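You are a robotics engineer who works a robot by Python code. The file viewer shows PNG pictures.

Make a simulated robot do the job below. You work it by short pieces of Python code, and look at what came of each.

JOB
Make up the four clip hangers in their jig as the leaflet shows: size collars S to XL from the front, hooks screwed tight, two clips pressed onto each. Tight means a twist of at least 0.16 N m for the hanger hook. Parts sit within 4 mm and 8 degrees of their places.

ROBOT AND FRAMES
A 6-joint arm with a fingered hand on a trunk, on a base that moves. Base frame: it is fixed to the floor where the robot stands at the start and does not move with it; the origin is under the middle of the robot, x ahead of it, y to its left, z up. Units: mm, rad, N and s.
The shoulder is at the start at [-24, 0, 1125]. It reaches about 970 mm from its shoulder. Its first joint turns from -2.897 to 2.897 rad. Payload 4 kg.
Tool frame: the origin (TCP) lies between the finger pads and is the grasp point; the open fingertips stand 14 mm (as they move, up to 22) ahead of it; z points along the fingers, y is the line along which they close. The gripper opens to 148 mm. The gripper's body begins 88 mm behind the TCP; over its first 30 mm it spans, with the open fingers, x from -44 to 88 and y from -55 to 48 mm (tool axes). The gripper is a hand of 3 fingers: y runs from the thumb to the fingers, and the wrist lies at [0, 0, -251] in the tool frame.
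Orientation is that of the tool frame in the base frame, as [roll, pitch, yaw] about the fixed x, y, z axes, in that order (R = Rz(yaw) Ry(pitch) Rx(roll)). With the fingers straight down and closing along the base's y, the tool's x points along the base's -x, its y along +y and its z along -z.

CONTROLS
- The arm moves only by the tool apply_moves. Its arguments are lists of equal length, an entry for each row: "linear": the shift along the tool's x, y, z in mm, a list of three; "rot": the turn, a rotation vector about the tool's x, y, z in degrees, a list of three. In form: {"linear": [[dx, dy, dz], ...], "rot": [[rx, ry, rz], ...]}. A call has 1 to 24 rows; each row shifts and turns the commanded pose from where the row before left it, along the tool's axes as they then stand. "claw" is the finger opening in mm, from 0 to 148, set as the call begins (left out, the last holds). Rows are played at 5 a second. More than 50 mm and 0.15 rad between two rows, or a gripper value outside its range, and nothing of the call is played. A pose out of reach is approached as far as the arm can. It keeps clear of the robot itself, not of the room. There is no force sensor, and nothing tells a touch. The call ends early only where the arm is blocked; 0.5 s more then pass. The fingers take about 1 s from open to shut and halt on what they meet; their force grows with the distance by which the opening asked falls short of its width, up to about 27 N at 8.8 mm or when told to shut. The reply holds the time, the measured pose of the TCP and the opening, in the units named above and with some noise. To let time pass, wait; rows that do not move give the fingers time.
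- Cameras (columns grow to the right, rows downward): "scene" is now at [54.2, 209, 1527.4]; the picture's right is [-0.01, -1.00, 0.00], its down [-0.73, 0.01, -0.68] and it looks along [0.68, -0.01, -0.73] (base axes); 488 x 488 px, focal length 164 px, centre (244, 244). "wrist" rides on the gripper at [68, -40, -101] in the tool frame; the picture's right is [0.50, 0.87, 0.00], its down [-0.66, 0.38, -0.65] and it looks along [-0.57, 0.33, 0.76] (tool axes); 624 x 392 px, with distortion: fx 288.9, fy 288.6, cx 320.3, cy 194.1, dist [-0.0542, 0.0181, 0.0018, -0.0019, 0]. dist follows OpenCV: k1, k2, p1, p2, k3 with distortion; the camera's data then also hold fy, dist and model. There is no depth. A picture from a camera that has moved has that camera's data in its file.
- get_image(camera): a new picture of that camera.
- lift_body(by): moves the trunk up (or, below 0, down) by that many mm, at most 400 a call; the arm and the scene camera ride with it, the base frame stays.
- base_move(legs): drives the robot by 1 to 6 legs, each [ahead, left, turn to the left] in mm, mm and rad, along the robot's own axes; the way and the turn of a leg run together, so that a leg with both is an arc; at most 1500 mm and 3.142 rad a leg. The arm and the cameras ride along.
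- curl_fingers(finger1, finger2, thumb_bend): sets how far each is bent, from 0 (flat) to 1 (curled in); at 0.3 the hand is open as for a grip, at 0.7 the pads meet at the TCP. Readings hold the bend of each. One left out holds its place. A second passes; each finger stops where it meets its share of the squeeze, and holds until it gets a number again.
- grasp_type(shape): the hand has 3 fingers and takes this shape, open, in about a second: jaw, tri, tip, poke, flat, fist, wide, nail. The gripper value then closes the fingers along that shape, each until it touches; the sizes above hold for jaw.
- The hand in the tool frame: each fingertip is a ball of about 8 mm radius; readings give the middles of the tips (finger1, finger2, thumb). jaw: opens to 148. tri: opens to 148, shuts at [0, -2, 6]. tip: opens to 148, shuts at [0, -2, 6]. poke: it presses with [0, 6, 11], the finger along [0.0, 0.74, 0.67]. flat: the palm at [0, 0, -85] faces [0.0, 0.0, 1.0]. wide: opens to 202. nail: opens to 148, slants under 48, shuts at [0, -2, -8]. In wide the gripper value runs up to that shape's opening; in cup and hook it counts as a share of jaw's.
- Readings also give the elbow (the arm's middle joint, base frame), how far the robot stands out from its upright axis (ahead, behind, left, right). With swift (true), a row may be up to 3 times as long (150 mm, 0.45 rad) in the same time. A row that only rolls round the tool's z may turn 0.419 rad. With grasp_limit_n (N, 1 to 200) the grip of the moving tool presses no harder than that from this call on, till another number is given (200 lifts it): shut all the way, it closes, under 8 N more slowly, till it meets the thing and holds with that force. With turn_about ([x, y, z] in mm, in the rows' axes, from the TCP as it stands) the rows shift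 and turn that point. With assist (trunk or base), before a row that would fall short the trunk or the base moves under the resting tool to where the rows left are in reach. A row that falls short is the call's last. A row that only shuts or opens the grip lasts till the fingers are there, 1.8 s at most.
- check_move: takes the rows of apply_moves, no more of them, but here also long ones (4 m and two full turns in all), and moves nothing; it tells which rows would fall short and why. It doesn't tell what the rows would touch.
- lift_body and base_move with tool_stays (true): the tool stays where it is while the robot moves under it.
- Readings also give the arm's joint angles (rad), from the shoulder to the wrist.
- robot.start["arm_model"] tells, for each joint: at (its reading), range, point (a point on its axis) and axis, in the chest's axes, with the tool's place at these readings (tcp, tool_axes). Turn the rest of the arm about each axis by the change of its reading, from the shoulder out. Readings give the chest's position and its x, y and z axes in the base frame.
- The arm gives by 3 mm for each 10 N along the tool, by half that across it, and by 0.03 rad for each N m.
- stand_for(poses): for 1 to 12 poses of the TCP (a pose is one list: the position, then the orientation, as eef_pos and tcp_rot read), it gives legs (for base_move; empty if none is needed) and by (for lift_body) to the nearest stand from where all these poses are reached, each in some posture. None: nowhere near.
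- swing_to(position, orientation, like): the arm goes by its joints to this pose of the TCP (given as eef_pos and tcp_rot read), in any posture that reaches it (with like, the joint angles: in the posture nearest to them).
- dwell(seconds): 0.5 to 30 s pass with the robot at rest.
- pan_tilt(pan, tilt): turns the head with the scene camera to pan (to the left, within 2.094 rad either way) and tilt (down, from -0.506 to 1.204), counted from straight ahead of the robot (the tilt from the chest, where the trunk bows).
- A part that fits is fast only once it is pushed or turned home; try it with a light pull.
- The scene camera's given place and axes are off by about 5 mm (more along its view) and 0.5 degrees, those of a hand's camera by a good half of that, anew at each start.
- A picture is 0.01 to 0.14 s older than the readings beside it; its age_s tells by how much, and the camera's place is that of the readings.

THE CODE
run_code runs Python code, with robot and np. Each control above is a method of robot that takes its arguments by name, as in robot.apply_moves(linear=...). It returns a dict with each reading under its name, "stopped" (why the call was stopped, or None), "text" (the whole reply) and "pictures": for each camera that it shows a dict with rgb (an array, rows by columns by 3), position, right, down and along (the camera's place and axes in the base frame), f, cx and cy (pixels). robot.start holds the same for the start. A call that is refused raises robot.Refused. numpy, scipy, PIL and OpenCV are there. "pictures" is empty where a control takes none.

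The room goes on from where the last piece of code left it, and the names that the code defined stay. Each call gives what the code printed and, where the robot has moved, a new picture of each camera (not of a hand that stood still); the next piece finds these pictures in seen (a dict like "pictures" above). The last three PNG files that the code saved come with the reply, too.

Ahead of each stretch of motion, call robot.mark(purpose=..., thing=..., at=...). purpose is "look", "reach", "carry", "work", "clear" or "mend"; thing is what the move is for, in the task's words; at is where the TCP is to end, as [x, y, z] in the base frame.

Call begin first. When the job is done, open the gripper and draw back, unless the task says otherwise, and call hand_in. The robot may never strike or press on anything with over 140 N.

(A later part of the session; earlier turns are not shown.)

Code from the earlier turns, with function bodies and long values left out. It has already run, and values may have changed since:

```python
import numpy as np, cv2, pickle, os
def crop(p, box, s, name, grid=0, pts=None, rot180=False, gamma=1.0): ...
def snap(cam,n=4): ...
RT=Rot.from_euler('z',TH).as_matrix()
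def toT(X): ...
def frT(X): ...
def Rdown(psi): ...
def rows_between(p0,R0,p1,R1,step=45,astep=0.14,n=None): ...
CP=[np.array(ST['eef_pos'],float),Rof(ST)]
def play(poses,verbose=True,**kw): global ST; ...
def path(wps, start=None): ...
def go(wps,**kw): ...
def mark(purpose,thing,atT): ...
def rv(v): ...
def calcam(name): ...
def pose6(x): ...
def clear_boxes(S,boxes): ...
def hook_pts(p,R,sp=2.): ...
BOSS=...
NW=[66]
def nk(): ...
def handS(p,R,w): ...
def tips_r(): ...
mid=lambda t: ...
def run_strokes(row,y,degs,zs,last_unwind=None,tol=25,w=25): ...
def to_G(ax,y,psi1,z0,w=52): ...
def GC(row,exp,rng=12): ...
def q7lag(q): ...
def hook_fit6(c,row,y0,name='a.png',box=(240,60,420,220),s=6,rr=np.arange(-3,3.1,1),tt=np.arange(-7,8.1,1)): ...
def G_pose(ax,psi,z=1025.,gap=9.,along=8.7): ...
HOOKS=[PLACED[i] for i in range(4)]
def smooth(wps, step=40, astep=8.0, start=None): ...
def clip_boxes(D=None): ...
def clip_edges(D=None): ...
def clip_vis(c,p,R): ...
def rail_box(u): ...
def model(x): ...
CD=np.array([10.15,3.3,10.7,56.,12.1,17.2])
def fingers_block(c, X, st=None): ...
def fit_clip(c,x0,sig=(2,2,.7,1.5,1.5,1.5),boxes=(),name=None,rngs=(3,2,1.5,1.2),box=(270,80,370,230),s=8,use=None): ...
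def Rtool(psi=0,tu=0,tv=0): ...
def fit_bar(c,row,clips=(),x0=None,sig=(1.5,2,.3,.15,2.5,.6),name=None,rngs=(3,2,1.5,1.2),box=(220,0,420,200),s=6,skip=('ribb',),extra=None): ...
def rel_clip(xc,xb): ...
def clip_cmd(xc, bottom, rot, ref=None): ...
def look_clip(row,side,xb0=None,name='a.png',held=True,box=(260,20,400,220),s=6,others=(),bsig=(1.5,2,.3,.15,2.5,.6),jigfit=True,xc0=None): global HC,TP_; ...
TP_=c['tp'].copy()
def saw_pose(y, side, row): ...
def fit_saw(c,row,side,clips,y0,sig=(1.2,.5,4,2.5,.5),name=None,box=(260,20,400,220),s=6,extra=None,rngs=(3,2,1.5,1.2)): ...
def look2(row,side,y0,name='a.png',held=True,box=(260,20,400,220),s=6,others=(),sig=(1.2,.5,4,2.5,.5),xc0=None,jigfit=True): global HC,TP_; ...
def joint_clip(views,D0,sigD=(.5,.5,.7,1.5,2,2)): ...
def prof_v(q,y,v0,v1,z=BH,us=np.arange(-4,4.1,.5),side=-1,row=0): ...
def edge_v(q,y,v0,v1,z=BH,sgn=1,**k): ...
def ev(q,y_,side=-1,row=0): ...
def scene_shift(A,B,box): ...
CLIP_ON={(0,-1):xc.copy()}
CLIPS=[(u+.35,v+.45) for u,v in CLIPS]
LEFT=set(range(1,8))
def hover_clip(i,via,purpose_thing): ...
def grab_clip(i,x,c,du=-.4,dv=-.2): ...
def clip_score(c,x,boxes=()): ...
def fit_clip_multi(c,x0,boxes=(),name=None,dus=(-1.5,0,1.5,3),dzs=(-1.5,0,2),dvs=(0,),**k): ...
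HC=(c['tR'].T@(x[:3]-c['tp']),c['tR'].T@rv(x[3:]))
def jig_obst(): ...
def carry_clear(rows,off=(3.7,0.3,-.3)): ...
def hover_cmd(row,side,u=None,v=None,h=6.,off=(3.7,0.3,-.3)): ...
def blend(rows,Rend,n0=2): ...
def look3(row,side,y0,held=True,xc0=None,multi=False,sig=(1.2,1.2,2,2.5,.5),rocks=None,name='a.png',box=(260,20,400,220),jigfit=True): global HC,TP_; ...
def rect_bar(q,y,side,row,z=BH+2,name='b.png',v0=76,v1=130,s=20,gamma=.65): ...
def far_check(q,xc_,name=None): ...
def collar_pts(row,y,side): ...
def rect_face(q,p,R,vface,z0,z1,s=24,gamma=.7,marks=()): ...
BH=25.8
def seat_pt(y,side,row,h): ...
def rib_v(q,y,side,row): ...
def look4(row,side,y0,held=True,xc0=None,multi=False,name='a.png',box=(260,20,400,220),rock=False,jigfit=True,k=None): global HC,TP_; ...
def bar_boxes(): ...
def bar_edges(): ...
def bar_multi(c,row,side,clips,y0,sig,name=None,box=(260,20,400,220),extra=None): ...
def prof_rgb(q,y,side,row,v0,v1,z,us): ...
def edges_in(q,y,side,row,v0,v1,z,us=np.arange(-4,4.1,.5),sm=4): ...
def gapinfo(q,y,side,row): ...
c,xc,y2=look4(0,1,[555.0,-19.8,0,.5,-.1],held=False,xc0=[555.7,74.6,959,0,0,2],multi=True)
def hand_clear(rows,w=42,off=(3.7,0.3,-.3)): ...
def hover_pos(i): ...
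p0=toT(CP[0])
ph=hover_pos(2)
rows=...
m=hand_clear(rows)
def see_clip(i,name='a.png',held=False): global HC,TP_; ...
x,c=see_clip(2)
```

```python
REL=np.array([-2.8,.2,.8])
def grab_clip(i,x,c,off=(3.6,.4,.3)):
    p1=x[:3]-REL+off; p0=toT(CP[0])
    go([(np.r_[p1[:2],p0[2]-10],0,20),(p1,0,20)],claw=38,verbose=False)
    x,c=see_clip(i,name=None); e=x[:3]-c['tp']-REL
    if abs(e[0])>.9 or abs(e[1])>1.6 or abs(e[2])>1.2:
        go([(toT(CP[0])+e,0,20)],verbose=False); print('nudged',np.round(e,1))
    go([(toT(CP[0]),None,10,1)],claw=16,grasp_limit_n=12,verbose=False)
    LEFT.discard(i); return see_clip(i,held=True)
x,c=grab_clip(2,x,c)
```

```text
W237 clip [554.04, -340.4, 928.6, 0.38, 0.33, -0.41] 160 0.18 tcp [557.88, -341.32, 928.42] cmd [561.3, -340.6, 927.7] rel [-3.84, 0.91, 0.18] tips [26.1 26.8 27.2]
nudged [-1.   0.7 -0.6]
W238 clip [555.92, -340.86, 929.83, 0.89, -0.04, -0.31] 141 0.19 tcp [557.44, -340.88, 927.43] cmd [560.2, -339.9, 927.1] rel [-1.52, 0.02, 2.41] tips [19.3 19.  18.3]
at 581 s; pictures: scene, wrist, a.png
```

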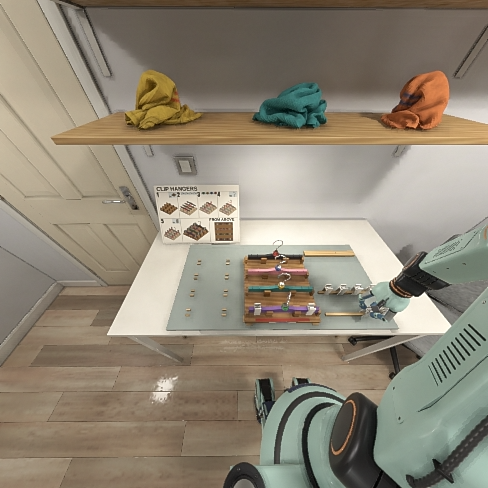

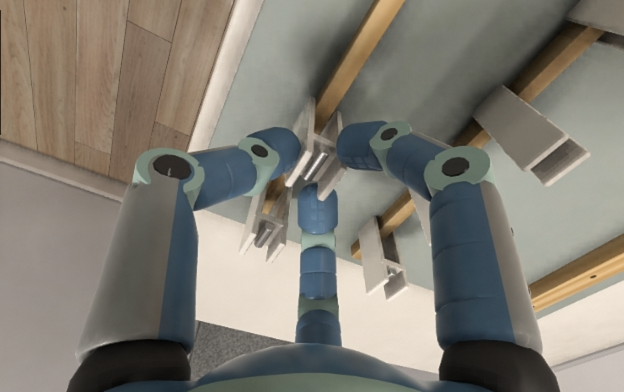

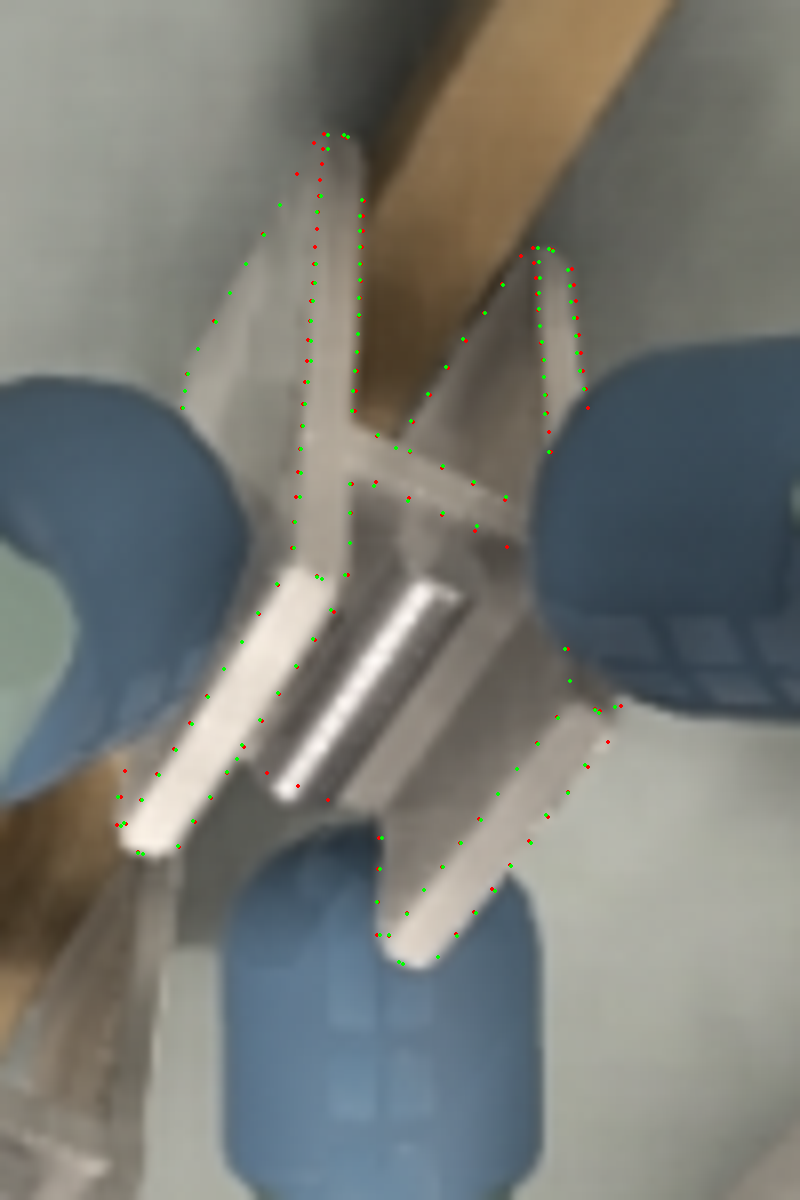

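```python
def hover_cmd(row,side,u,v,h=5.5,off=(3.6,0.8,-.8)):
    Rt=rv([0,0,-.2])@HC[1].T; tp=np.array([u,v+side*95.,940.7+h+CD[3]])-Rt@HC[0]
    return frT(tp+off),RT@Rt
def carry_rows(via,hv_):
    p0=toT(CP[0]); ph=toT(hv_[0])
    rows=path([(p0+[0,0,14],0,14)])
    rows+=smooth([(np.array(w,float),0) for w in via]+[(ph+[0,0,9],0)],step=42,start=rows[-1])
    rows+=[(hv_[0],Rdown(0))]; rows=blend(rows,hv_[1])
    m=carry_clear(rows); print('clearances (clip-hooks, clip-boxes, hand-hooks, hand-boxes)'); print(m.T.astype(int).tolist()); return rows,m
hv_=hover_cmd(1,-1,634.7,-20.2); p0=toT(CP[0]); ph=toT(hv_[0])
rows,m=carry_rows([p0+[4,12,52],[590,-260,1006],[628,-170,1013],ph+[-1,-18,12]],hv_)
assert m[:-1,1].min()>=9 and m[:,2].min()>=12
mark('carry','clip to the right seat of the M hanger',[636,-115.3,955.5])
play(rows,verbose=False)
c,xc,y=look4(1,-1,[635,-20.2,0,0,-.25],multi=True,box=(260,0,400,200))
```

```text
clearances (clip-hooks, clip-boxes, hand-hooks, hand-boxes)
[[99, 99, 99, 99, 99, 99, 99, 62, 62], [39, 41, 55, 45, 36, 32, 18, 13, 4], [99, 99, 99, 99, 99, 98, 65, 33, 30], [14, 26, 59, 71, 69, 62, 56, 52, 43]]
W239 dpose [-1.2, 0.43, 0.47, -0.1, 0.09, 0.06] 181 tcp [637.15, -115.06, 1000.92] cmd [639.8, -114.5, 999.0] tips [18.3 19.  16.9]
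 clip [636.55, -114.81, 1003.66, 0.26, 0.8, 0.16] 135 0.13 121 rel [-0.6, 0.26, 2.74] [0.9, 0.7, 0.3]
 bar u,v,rock,lean,yaw [635.32, -20.6, 0.0, 0.17, -0.93] [0.21, 0.04, 0.02, 0.22, 0.12] 74 0.22 rib -20.6 29.8
  {'bottom': [1.88, -93.94, 6.97], 'bridge': [2.31, -94.11, 45.76], 'rot': [0.3, 0.6, 1.1]}
at 583 s; pictures: scene, wrist, a.png
```

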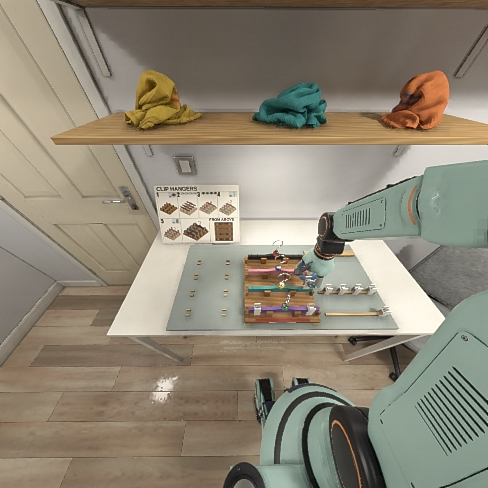

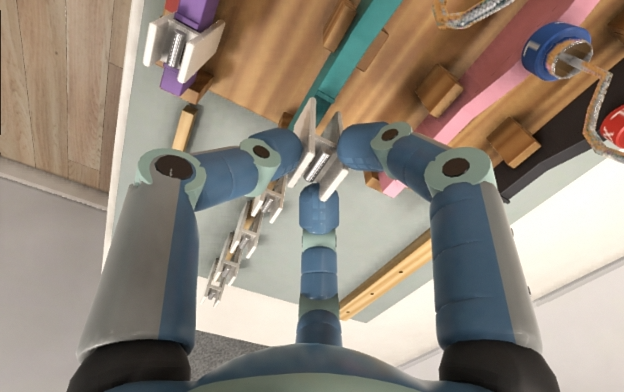

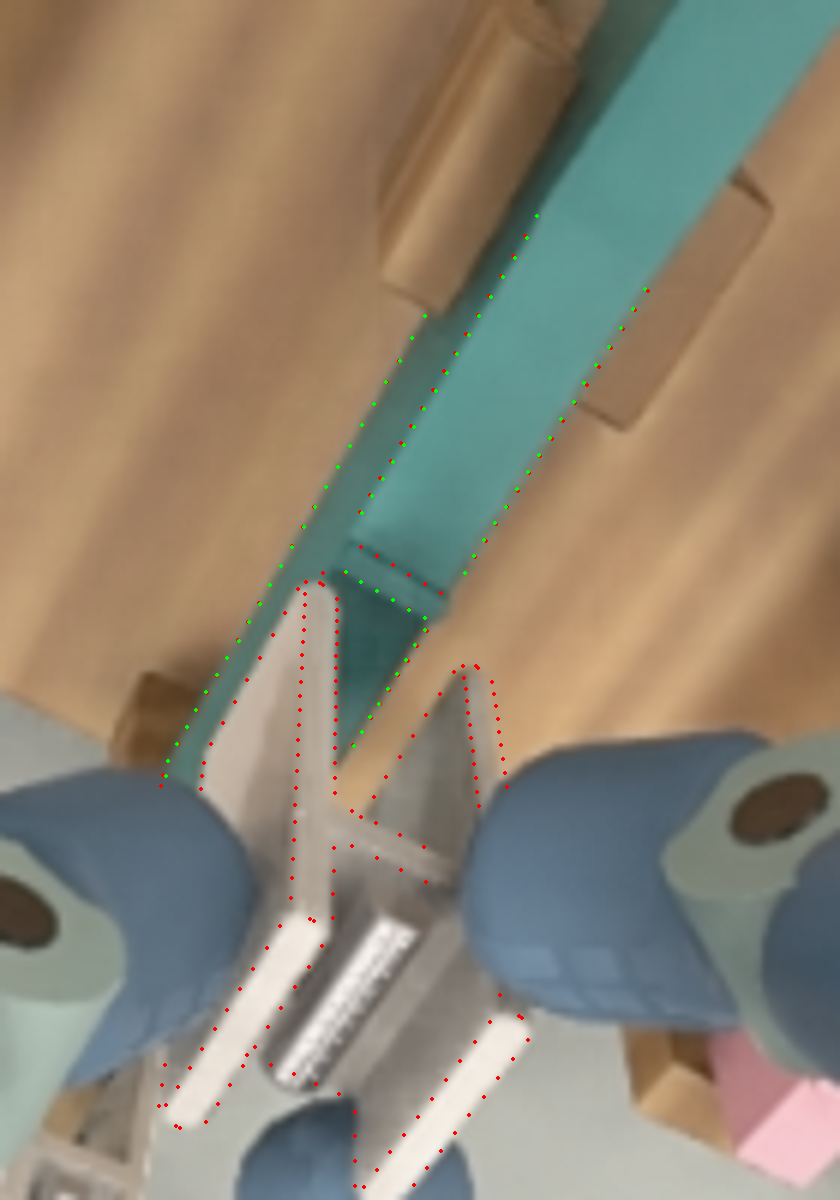

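```python
BOXR=(260,0,400,200)
def relc(xc,y,side,row): return rel_clip(xc,saw_pose(y,side,row))
def align(row,side,xc,y,h=2.6,vt=95.1):
    p,R=pose6(saw_pose(y,side,row)); tgt=clip_cmd(xc,p+R@[-.1,side*vt,BH+h],[0.3,np.clip(y[3],-1,1)*.5-.2,y[4]+.2]); play([tgt],verbose=False)
    return look4(row,side,y,box=BOXR)
def astride(row,side,xc,y,vt=95.1):
    r=relc(xc,y,side,row)['bottom']; p0=toT(CP[0])
    go([(p0+[-.1-r[0],side*vt-r[1],-r[2]-5.5],None,4.5)],verbose=False)
    c,xc,y2=look4(row,side,y,box=BOXR); return c,xc,y2
c,xc,y=align(1,-1,xc,y); r=relc(xc,y,-1,1)
if abs(r['bottom'][0]+.1)<.6:
    mark('work','press the clip onto the M hanger',[635,-115.5,953.5]); c,xc,y2=astride(1,-1,xc,y); print('v change',y2[1]-y[1])
```

```text
W240 dpose [-1.18, 0.44, -0.8, -0.14, -0.07, -0.03] 190 tcp [633.57, -116.18, 996.33] cmd [637.0, -115.6, 994.6] tips [18.4 19.1 16.5]
 clip [633.14, -115.79, 999.22, 0.15, 0.25, -1.25] 130 0.14 118 rel [-0.44, 0.39, 2.89] [0.7, 1.3, -0.0]
 bar u,v,rock,lean,yaw [635.42, -20.41, 0.0, -0.11, -0.96] [0.33, 0.04, 0.02, 0.27, 0.23] 52 0.2 rib -20.4 32.3
  {'bottom': [-0.87, -95.26, 2.53], 'bridge': [-0.62, -95.36, 41.33], 'rot': [0.2, 0.4, -0.3]}
at 583 s; pictures: scene, wrist, a.png
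```

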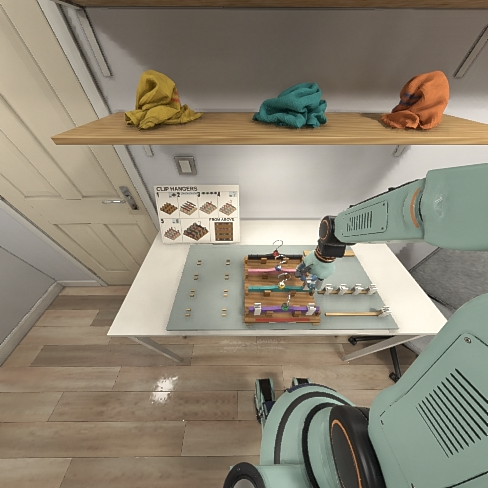

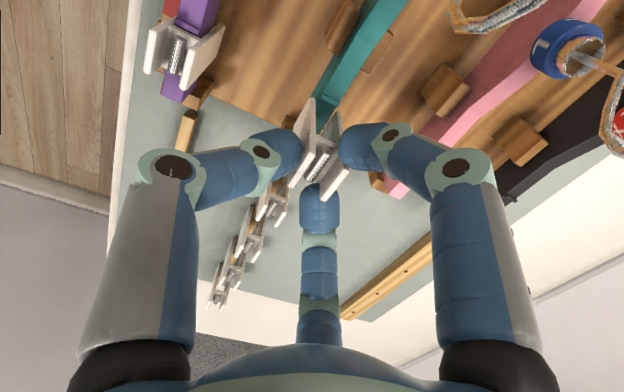

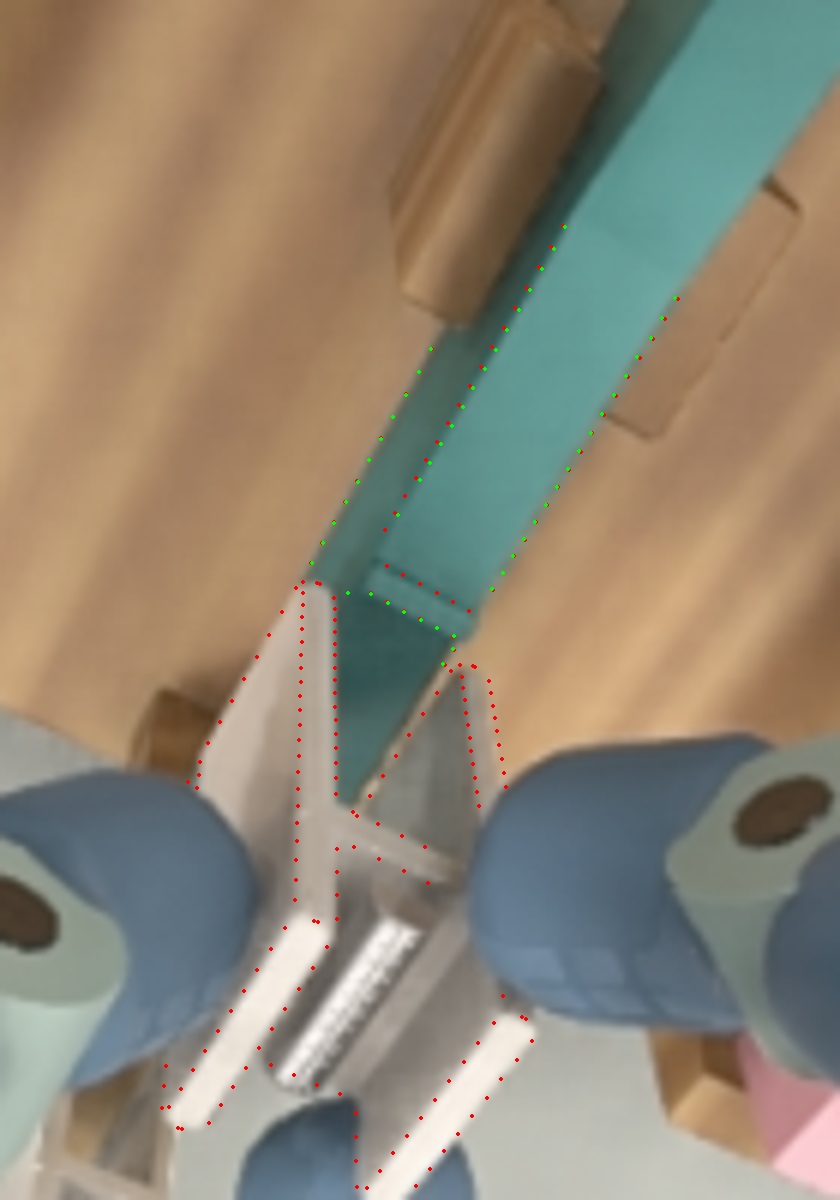

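```python
def astride(row,side,xc,y,vt=95.1):
    r=relc(xc,y,side,row)['bottom']; p0=toT(CP[0]); d=np.array([.1-r[0],side*vt-r[1],0])
    go([(p0+d+[0,0,-(r[2]-1.6)],None,4.5,1),(p0+d+[0,0,-r[2]-5.5],None,4,2)],verbose=False)
    c,xc,y2=look4(row,side,y,box=BOXR); print('v change',round(y2[1]-y[1],2)); return c,xc,y2
mark('work','press the clip onto the M hanger',[635,-115.5,953.5]); c,xc,y2=astride(1,-1,xc,y)
```

```text
W241 dpose [-0.8, -0.19, -0.54, -0.17, -0.1, -0.03] 192 tcp [633.85, -115.51, 987.59] cmd [637.9, -115.5, 986.6] tips [18.4 19.1 16.5]
 clip [633.81, -115.14, 990.27, -0.05, 0.64, -1.11] 124 0.13 110 rel [-0.05, 0.37, 2.68] [0.5, 1.7, 0.1]
 bar u,v,rock,lean,yaw [634.9, -20.54, 0.0, 0.94, -0.62] [0.35, 0.04, 0.02, 0.26, 0.25] 41 0.1 rib -20.51 29.5
  {'bottom': [-1.01, -94.66, -6.44], 'bridge': [-1.21, -94.63, 32.36], 'rot': [-0.0, -0.3, -0.5]}
v change -0.13
at 585 s; pictures: scene, wrist, a.png
```

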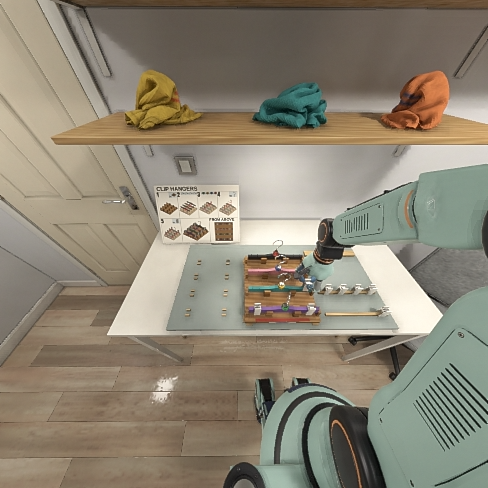

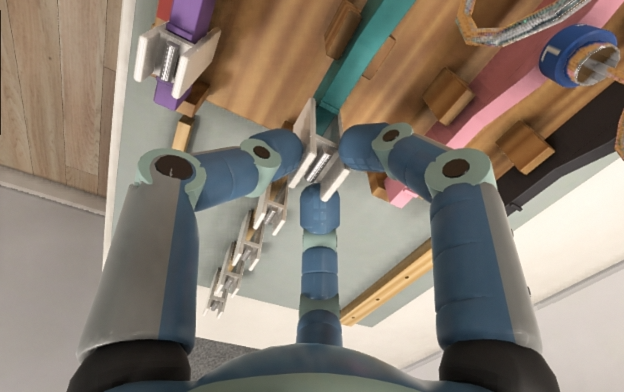

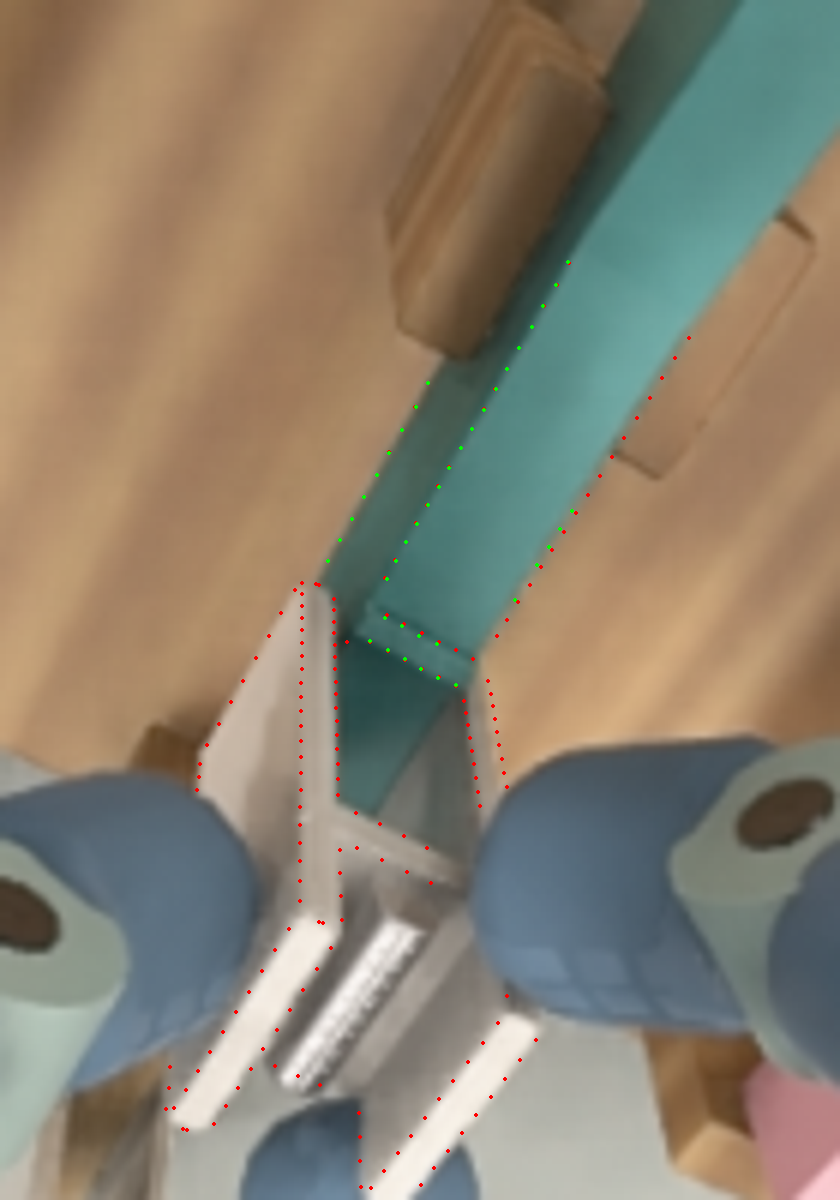

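```python
def near_seat(row,side,xc,y,h=7.,vt=95.1):
    r=relc(xc,y,side,row)['bridge']; p0=toT(CP[0])
    go([(p0+[.6*(-.3-r[0]),side*vt-r[1],-(r[2]-h)],None,13)],verbose=False)
    c,xc,y2=look4(row,side,y,box=BOXR); print('v change',round(y2[1]-y[1],2)); return c,xc,y2
c,xc,y3=near_seat(1,-1,xc,y2)
```

```text
W242 dpose [-0.07, -0.6, 0.18, -0.31, -0.16, 0.05] 223 tcp [634.92, -115.53, 962.42] cmd [638.5, -115.9, 961.3] tips [18.4 19.1 17.5]
 clip [634.62, -115.14, 964.93, 0.07, -0.07, -0.63] 110 0.17 103 rel [-0.3, 0.39, 2.5] [0.7, 1.0, 0.5]
 bar u,v,rock,lean,yaw [632.88, -20.42, 0.0, 4.6, -0.11] [0.28, 0.04, 0.02, 0.51, 0.12] 52 0.19 rib -20.44 21.3
  {'bottom': [2.46, -94.64, -31.6], 'bridge': [-0.7, -94.69, 7.07], 'rot': [0.1, -4.7, -0.5]}
v change 0.11
at 585 s; pictures: scene, wrist, a.png
```

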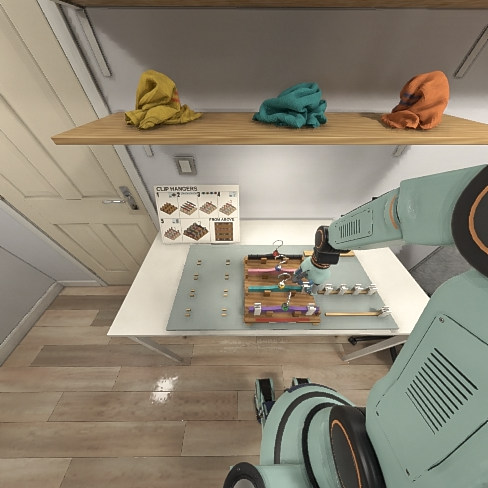

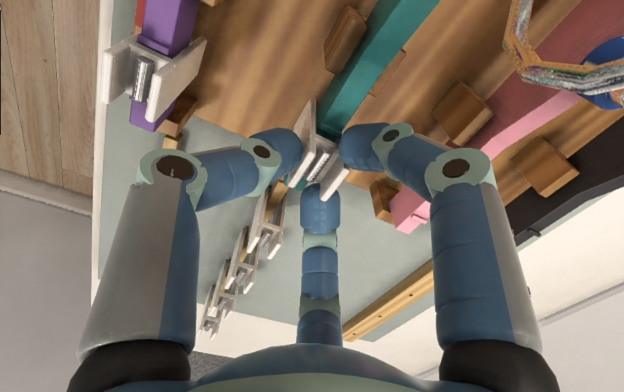

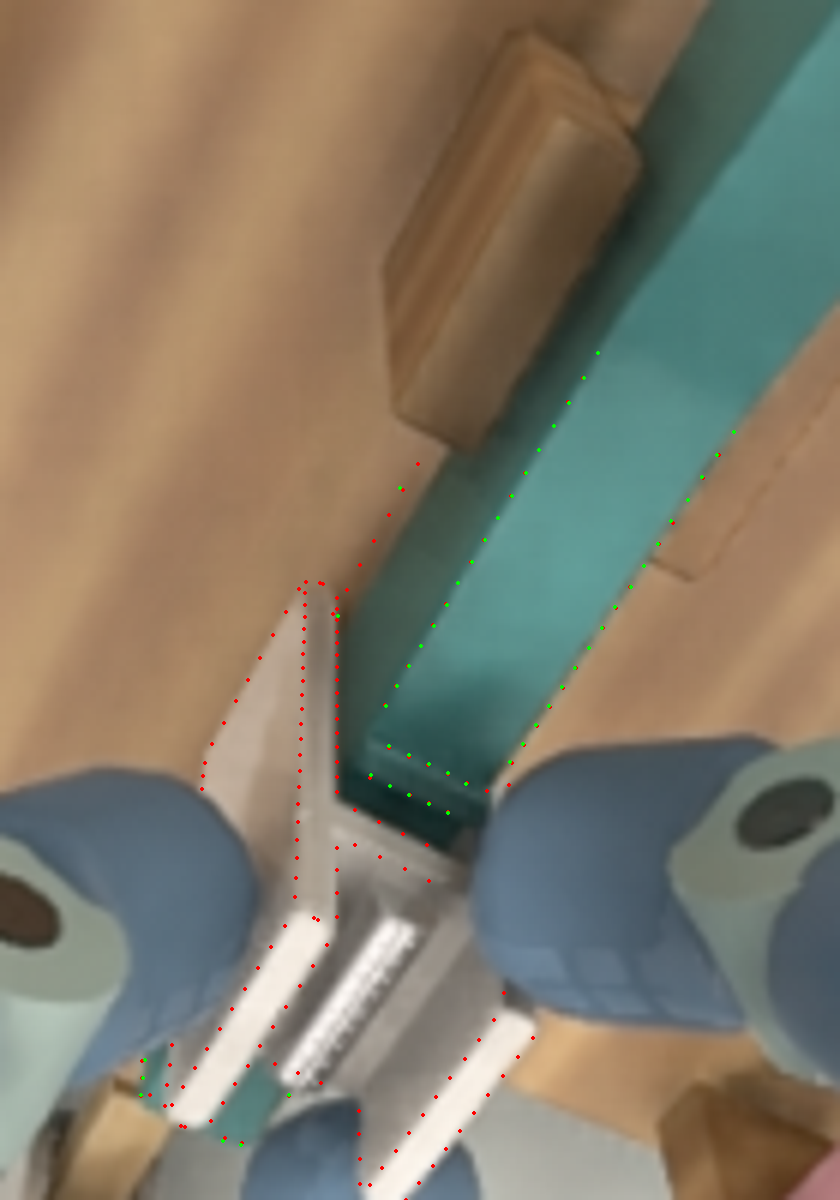

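```python
def bar_multi(c,row,side,clips,y0,sig,name=None,box=(260,20,400,220),extra=None):
    best=None; sig=list(sig); sig[3]=.35; y0=np.array(y0,float); y0[3]=np.clip(y0[3],-1,1.5); y0[0]=np.clip(y0[0],BOSS[row][0]-.8,BOSS[row][0]+.8); y0[4]=np.clip(y0[4],-.9,.4)
    for du in (-1.0,0,1.0):
        for dl in (-.8,.8):
            s=y0+[du,0,0,dl,0]; y,iy=fit_saw(c,row,side,clips,s,sig=sig,rngs=(2,1.5,1.2))
            e=np.linalg.norm(iy['q'][:,None]-iy['uv'][None],axis=2).min(1); sc=(e<.6).sum()-8*max(0,abs(y[3])-2.)-15*max(0,abs(y[0]-BOSS[row][0])-1.2)
            if best is None or sc>best[0]: best=(sc,y)
    return fit_saw(c,row,side,clips,best[1],sig=sig,name=name,box=box,extra=extra,rngs=(1.5,1.2))
def press(row,side,xc,y,over=2.2,vt=95.1,z0=.3):
    r=relc(xc,y,side,row)['bridge']; p0=toT(CP[0])
    go([(p0+[.4*np.clip(-.3-r[0],-1,1),side*vt-r[1],-(r[2]-z0+over)],None,15,1)],verbose=False)
    y_=np.array(y,float); y_[2]=3.3
    c,xc,y2=look4(row,side,y_,box=BOXR,rock=True,multi=True); print(gapinfo('W%d'%NW[0],y2,side,row)); crop(c,(275,85,365,215),9,'c.png',gamma=.6); return c,xc,y2
y3=np.array([634.9,-20.45,0,.9,-.2]); print(relc(xc,y3,-1,1))
c,xc,y4=press(1,-1,xc,y3)
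```

```text
{'bottom': [0.22, -94.62, -31.77], 'bridge': [-0.44, -94.67, 7.02], 'rot': [0.1, -1.0, -0.4]}
W243 dpose [-0.23, -0.26, -0.95, -0.11, -0.24, 0.03] 213 tcp [634.96, -116.01, 953.95] cmd [638.5, -116.4, 952.3] tips [18.4 19.1 16.4]
 clip [634.78, -116.18, 957.12, 2.39, 0.3, -0.81] 106 0.13 102 rel [-0.19, -0.17, 3.17] [3.2, 1.6, 0.3]
 bar u,v,rock,lean,yaw [635.16, -19.5, 2.3, 0.83, -0.4] [0.18, 0.09, 0.22, 0.19, 0.11] 43 0.1 rib -18.85 31.1
  {'bottom': [0.18, -94.87, -38.22], 'bridge': [-0.19, -94.94, 0.58], 'rot': [0.1, -0.6, -0.4]}
[(-85.5, -48.1), (-83.7, -42.8), (-82.8, 41.4), (-81.3, 5.4), (-80.2, -31.8), (-79.1, 5.6), (-77.6, 11.1)]
at 586 s; pictures: scene, wrist, a.png, c.png
```

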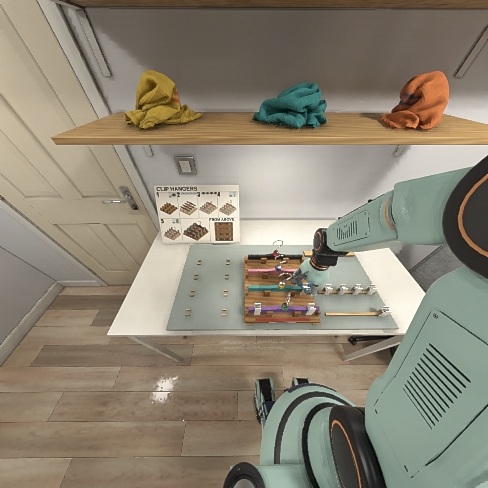

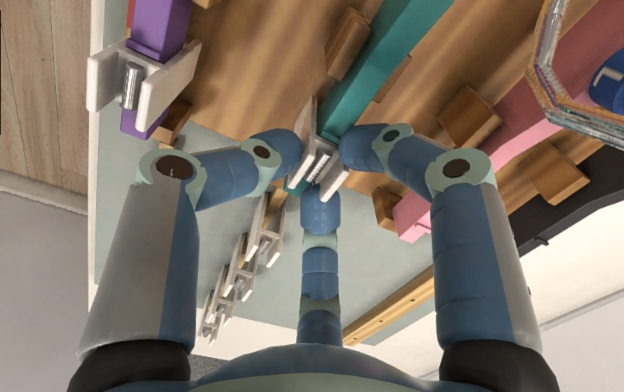

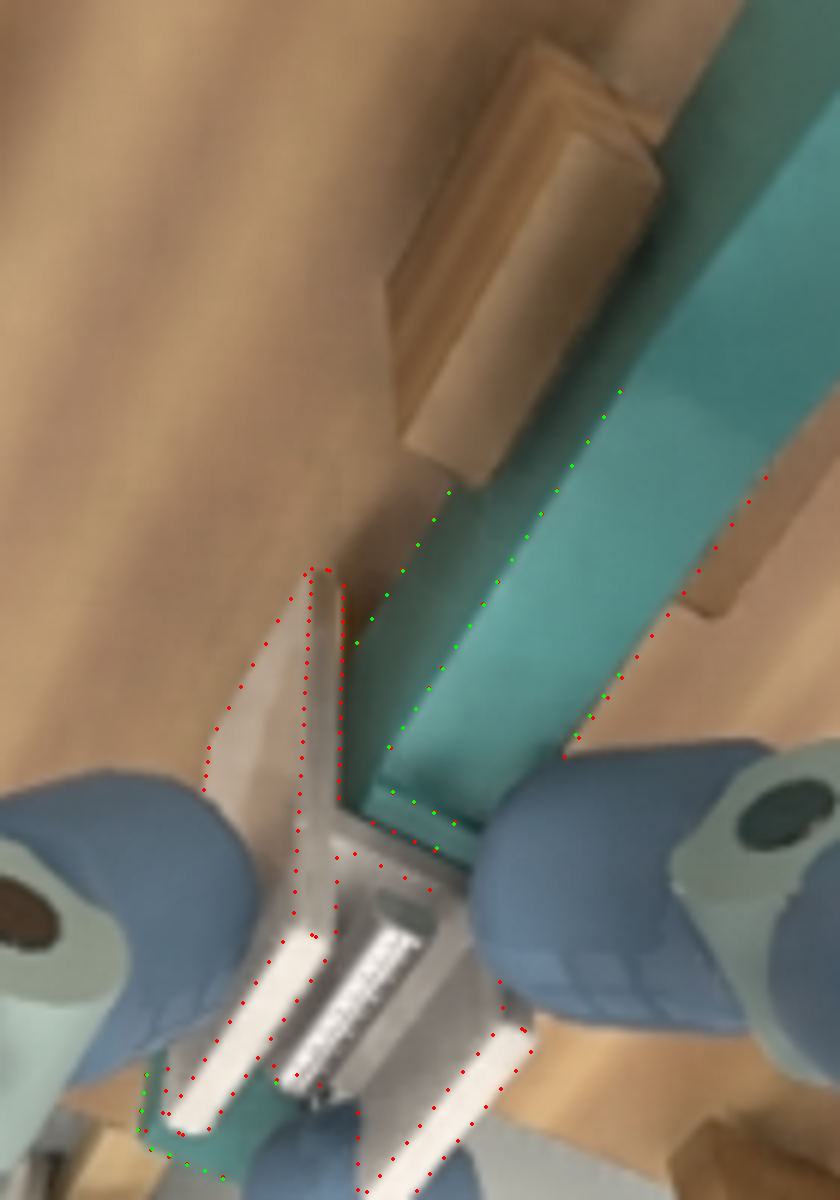

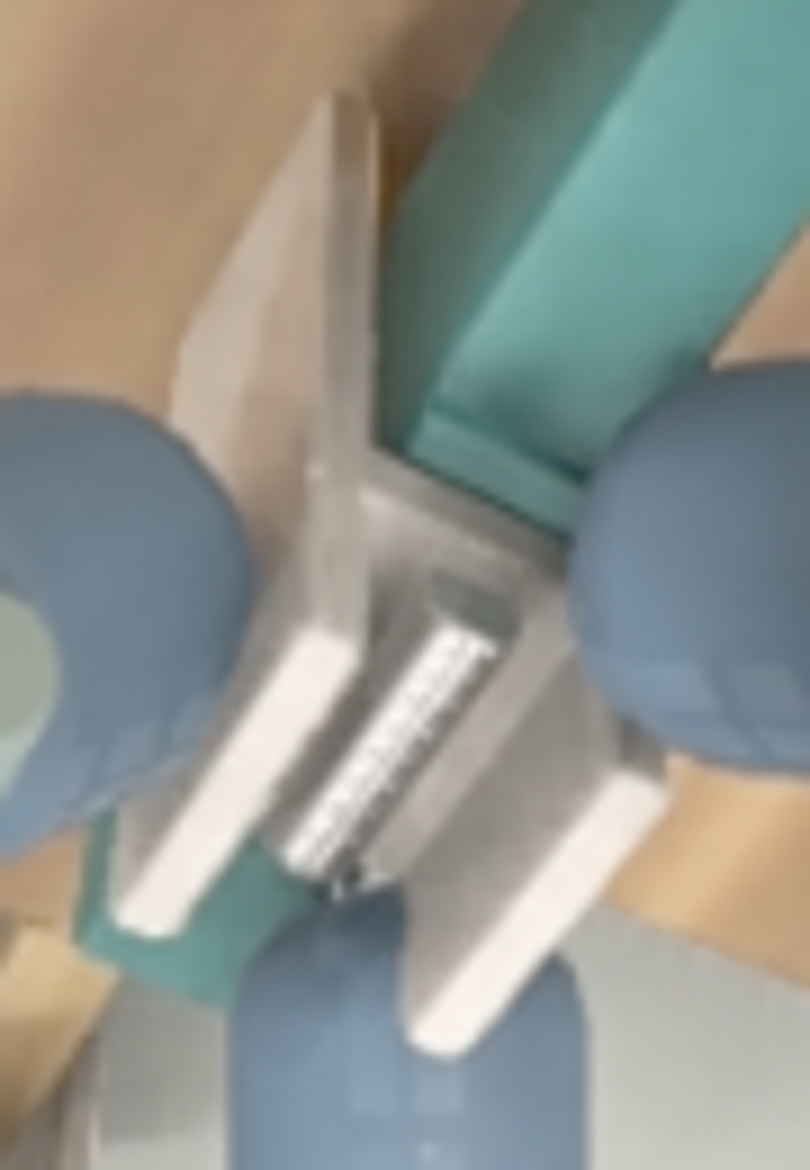

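```python
def pull(row,side,xc,y,out=3.0,up=3.0):
    p0=toT(CP[0]); lev=max(0,y[2])*.585+.9
    go([(p0+[0,0,lev+1],None,15,1),(p0+[0,side*out,lev+up],None,15,1)],verbose=False)
    y_=np.array(y,float); y_[2]=-.9; y_[1]+=side*.8
    c,xc,y2=look4(row,side,y_,box=BOXR,rock=True,multi=True); print(gapinfo('W%d'%NW[0],y2,side,row)); crop(c,(275,85,365,215),9,'c.png',gamma=.6); return c,xc,y2
mark('work','light pull on the clip of the M hanger',[635,-118,958.5])
c,xc,y5=pull(1,-1,xc,y4)
```

```text
W244 dpose [-1.14, 0.49, 0.14, -0.24, -0.15, 0.09] 214 tcp [634.92, -117.06, 958.05] cmd [638.5, -119.4, 957.6] tips [20.2 17.8 16.9]
 clip [634.75, -116.71, 960.32, 1.51, -0.52, -0.72] 111 0.19 104 rel [-0.18, 0.35, 2.27] [2.5, 0.7, 0.4]
 bar u,v,rock,lean,yaw [636.43, -22.37, 0.02, 0.2, -0.55] [0.17, 0.08, 0.22, 0.2, 0.12] 54 0.14 rib -21.2 34.7
  {'bottom': [-0.24, -92.88, -36.35], 'bridge': [-0.73, -93.88, 2.44], 'rot': [1.5, -0.7, -0.2]}
[(-85.4, -49.4), (-83.6, -52.1), (-82.8, 44.8), (-81.2, 4.8), (-80.2, -39.1), (-79.1, 12.9)]
at 587 s; pictures: scene, wrist, a.png, c.png
```

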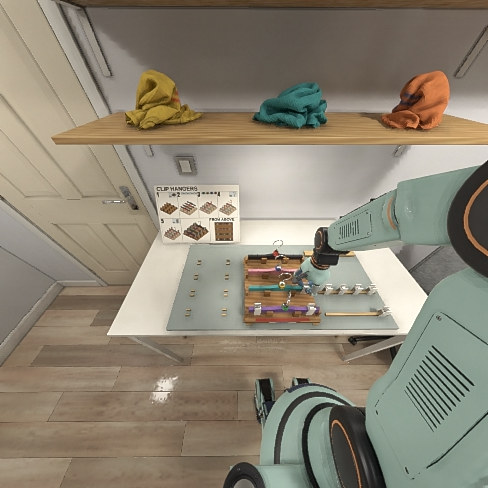

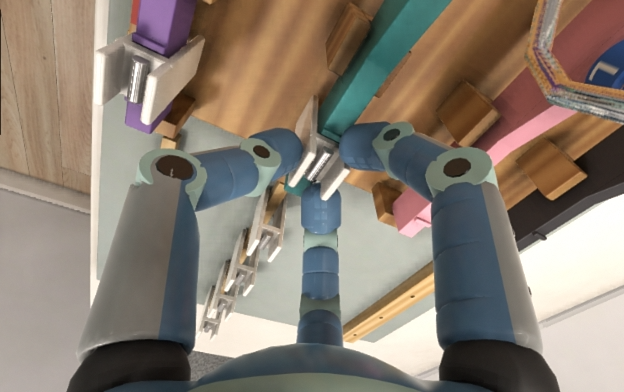

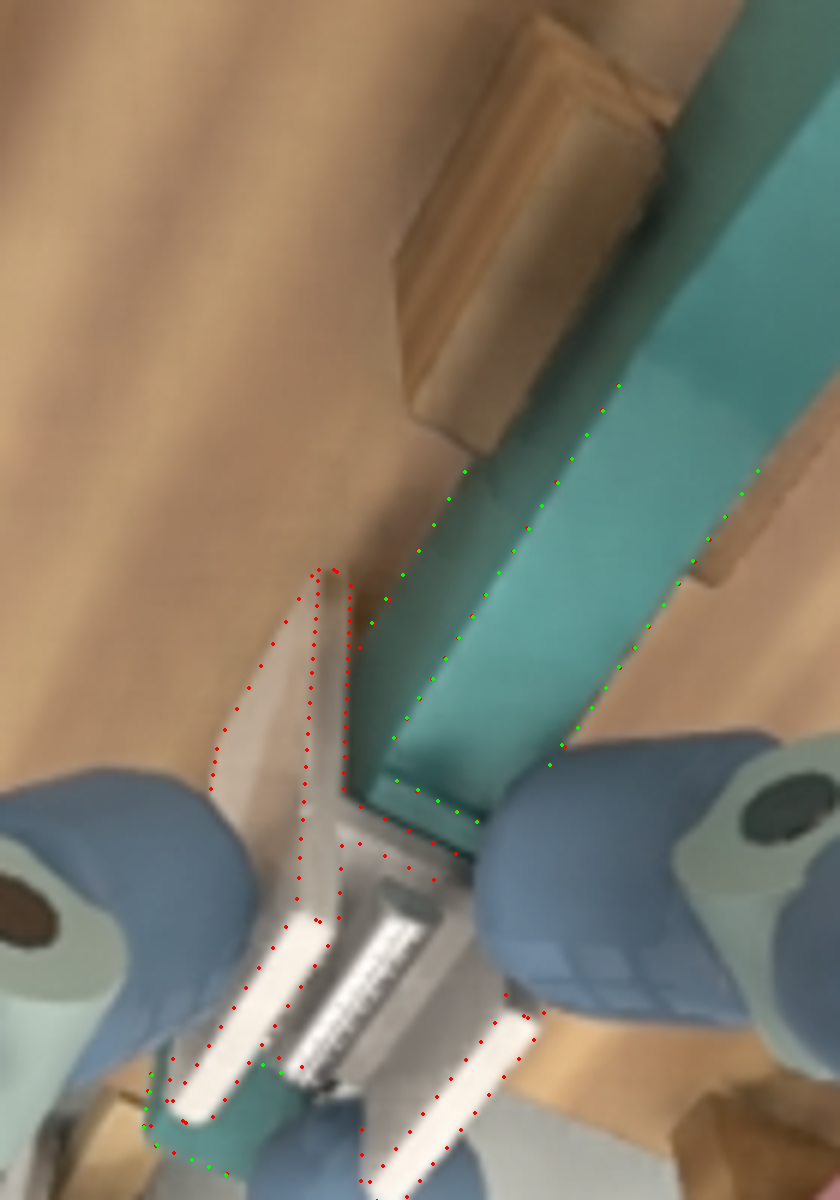

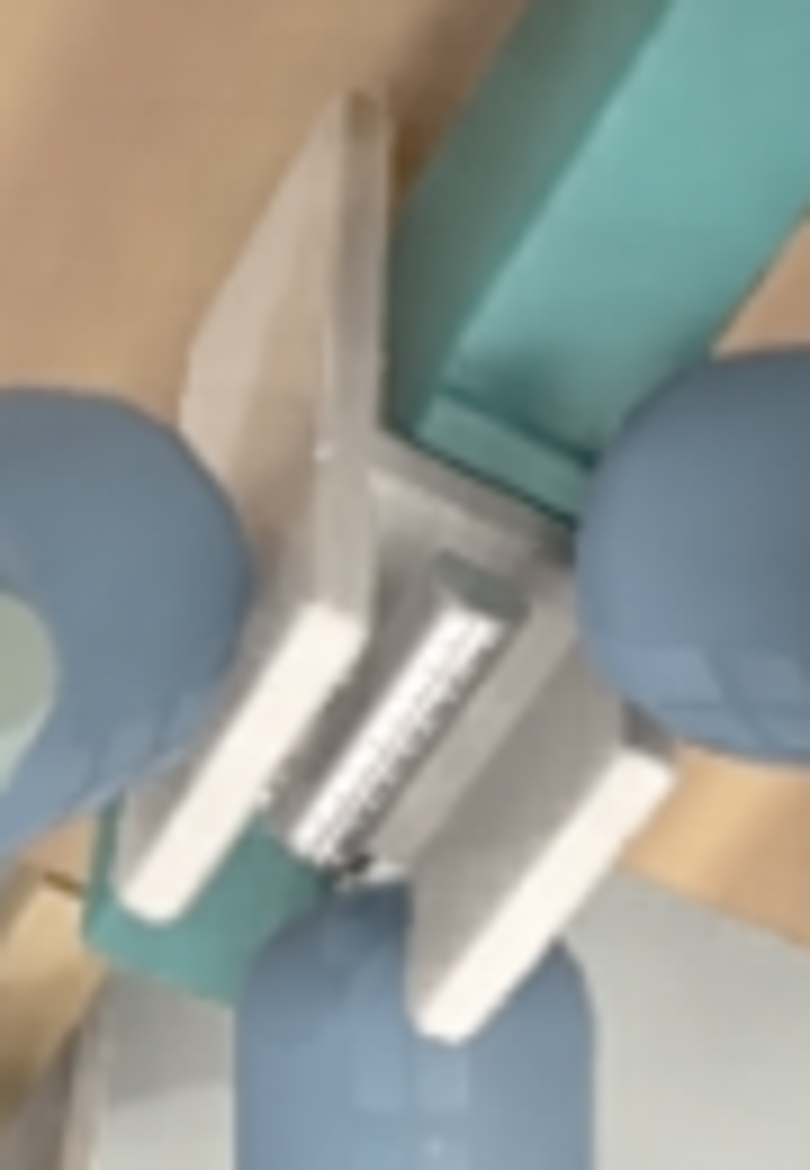

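```python
def set_down(row,side,xc,y,back=2.3,ztop=958.5):
    p0=toT(CP[0]); dz=min(0,ztop-xc[2])-.7
    go([(p0+[0,-side*back,dz],None,15,1)],verbose=False)
    go([(toT(CP[0]),None,10,1)],claw=42,verbose=False)
    y_=np.array([BOSS[row][0],BOSS[row][1]-.6+side*.5,0,.3,-.3])
    c,xc,y2=look4(row,side,y_,box=BOXR,held=False,xc0=np.r_[xc[0],xc[1]-side*.3,958.4,0,0,xc[5]],multi=True); CLIP_ON[(row,side)]=xc.copy(); return c,xc,y2
mark('clear','first clip of the M hanger',[635,-116.5,982])
c,xc,y6=set_down(1,-1,xc,y5)
S=snap('scene',8); crop(S,(235,240,345,330),11,'b.png',gamma=.9)
```

```text
W245 dpose [-0.62, -0.36, -0.69, -0.1, -0.19, 0.07] 206 tcp [635.29, -116.15, 955.64] cmd [638.5, -117.1, 955.1] tips [29.4 28.1 28.2]
 clip [635.34, -116.23, 957.76, 0.35, 0.14, -1.15] 141 0.18 125 rel [0.05, -0.07, 2.12] [2.5, 0.7, 0.4]
 bar u,v,rock,lean,yaw [635.36, -20.21, 0.0, 0.55, -0.25] [0.14, 0.04, 0.02, 0.18, 0.08] 68 0.19 rib -20.2 45.0
  {'bottom': [0.38, -95.68, -38.93], 'bridge': [0.11, -95.91, -0.14], 'rot': [0.4, -0.4, -0.9]}
at 589 s; pictures: scene, wrist, a.png, b.png
```

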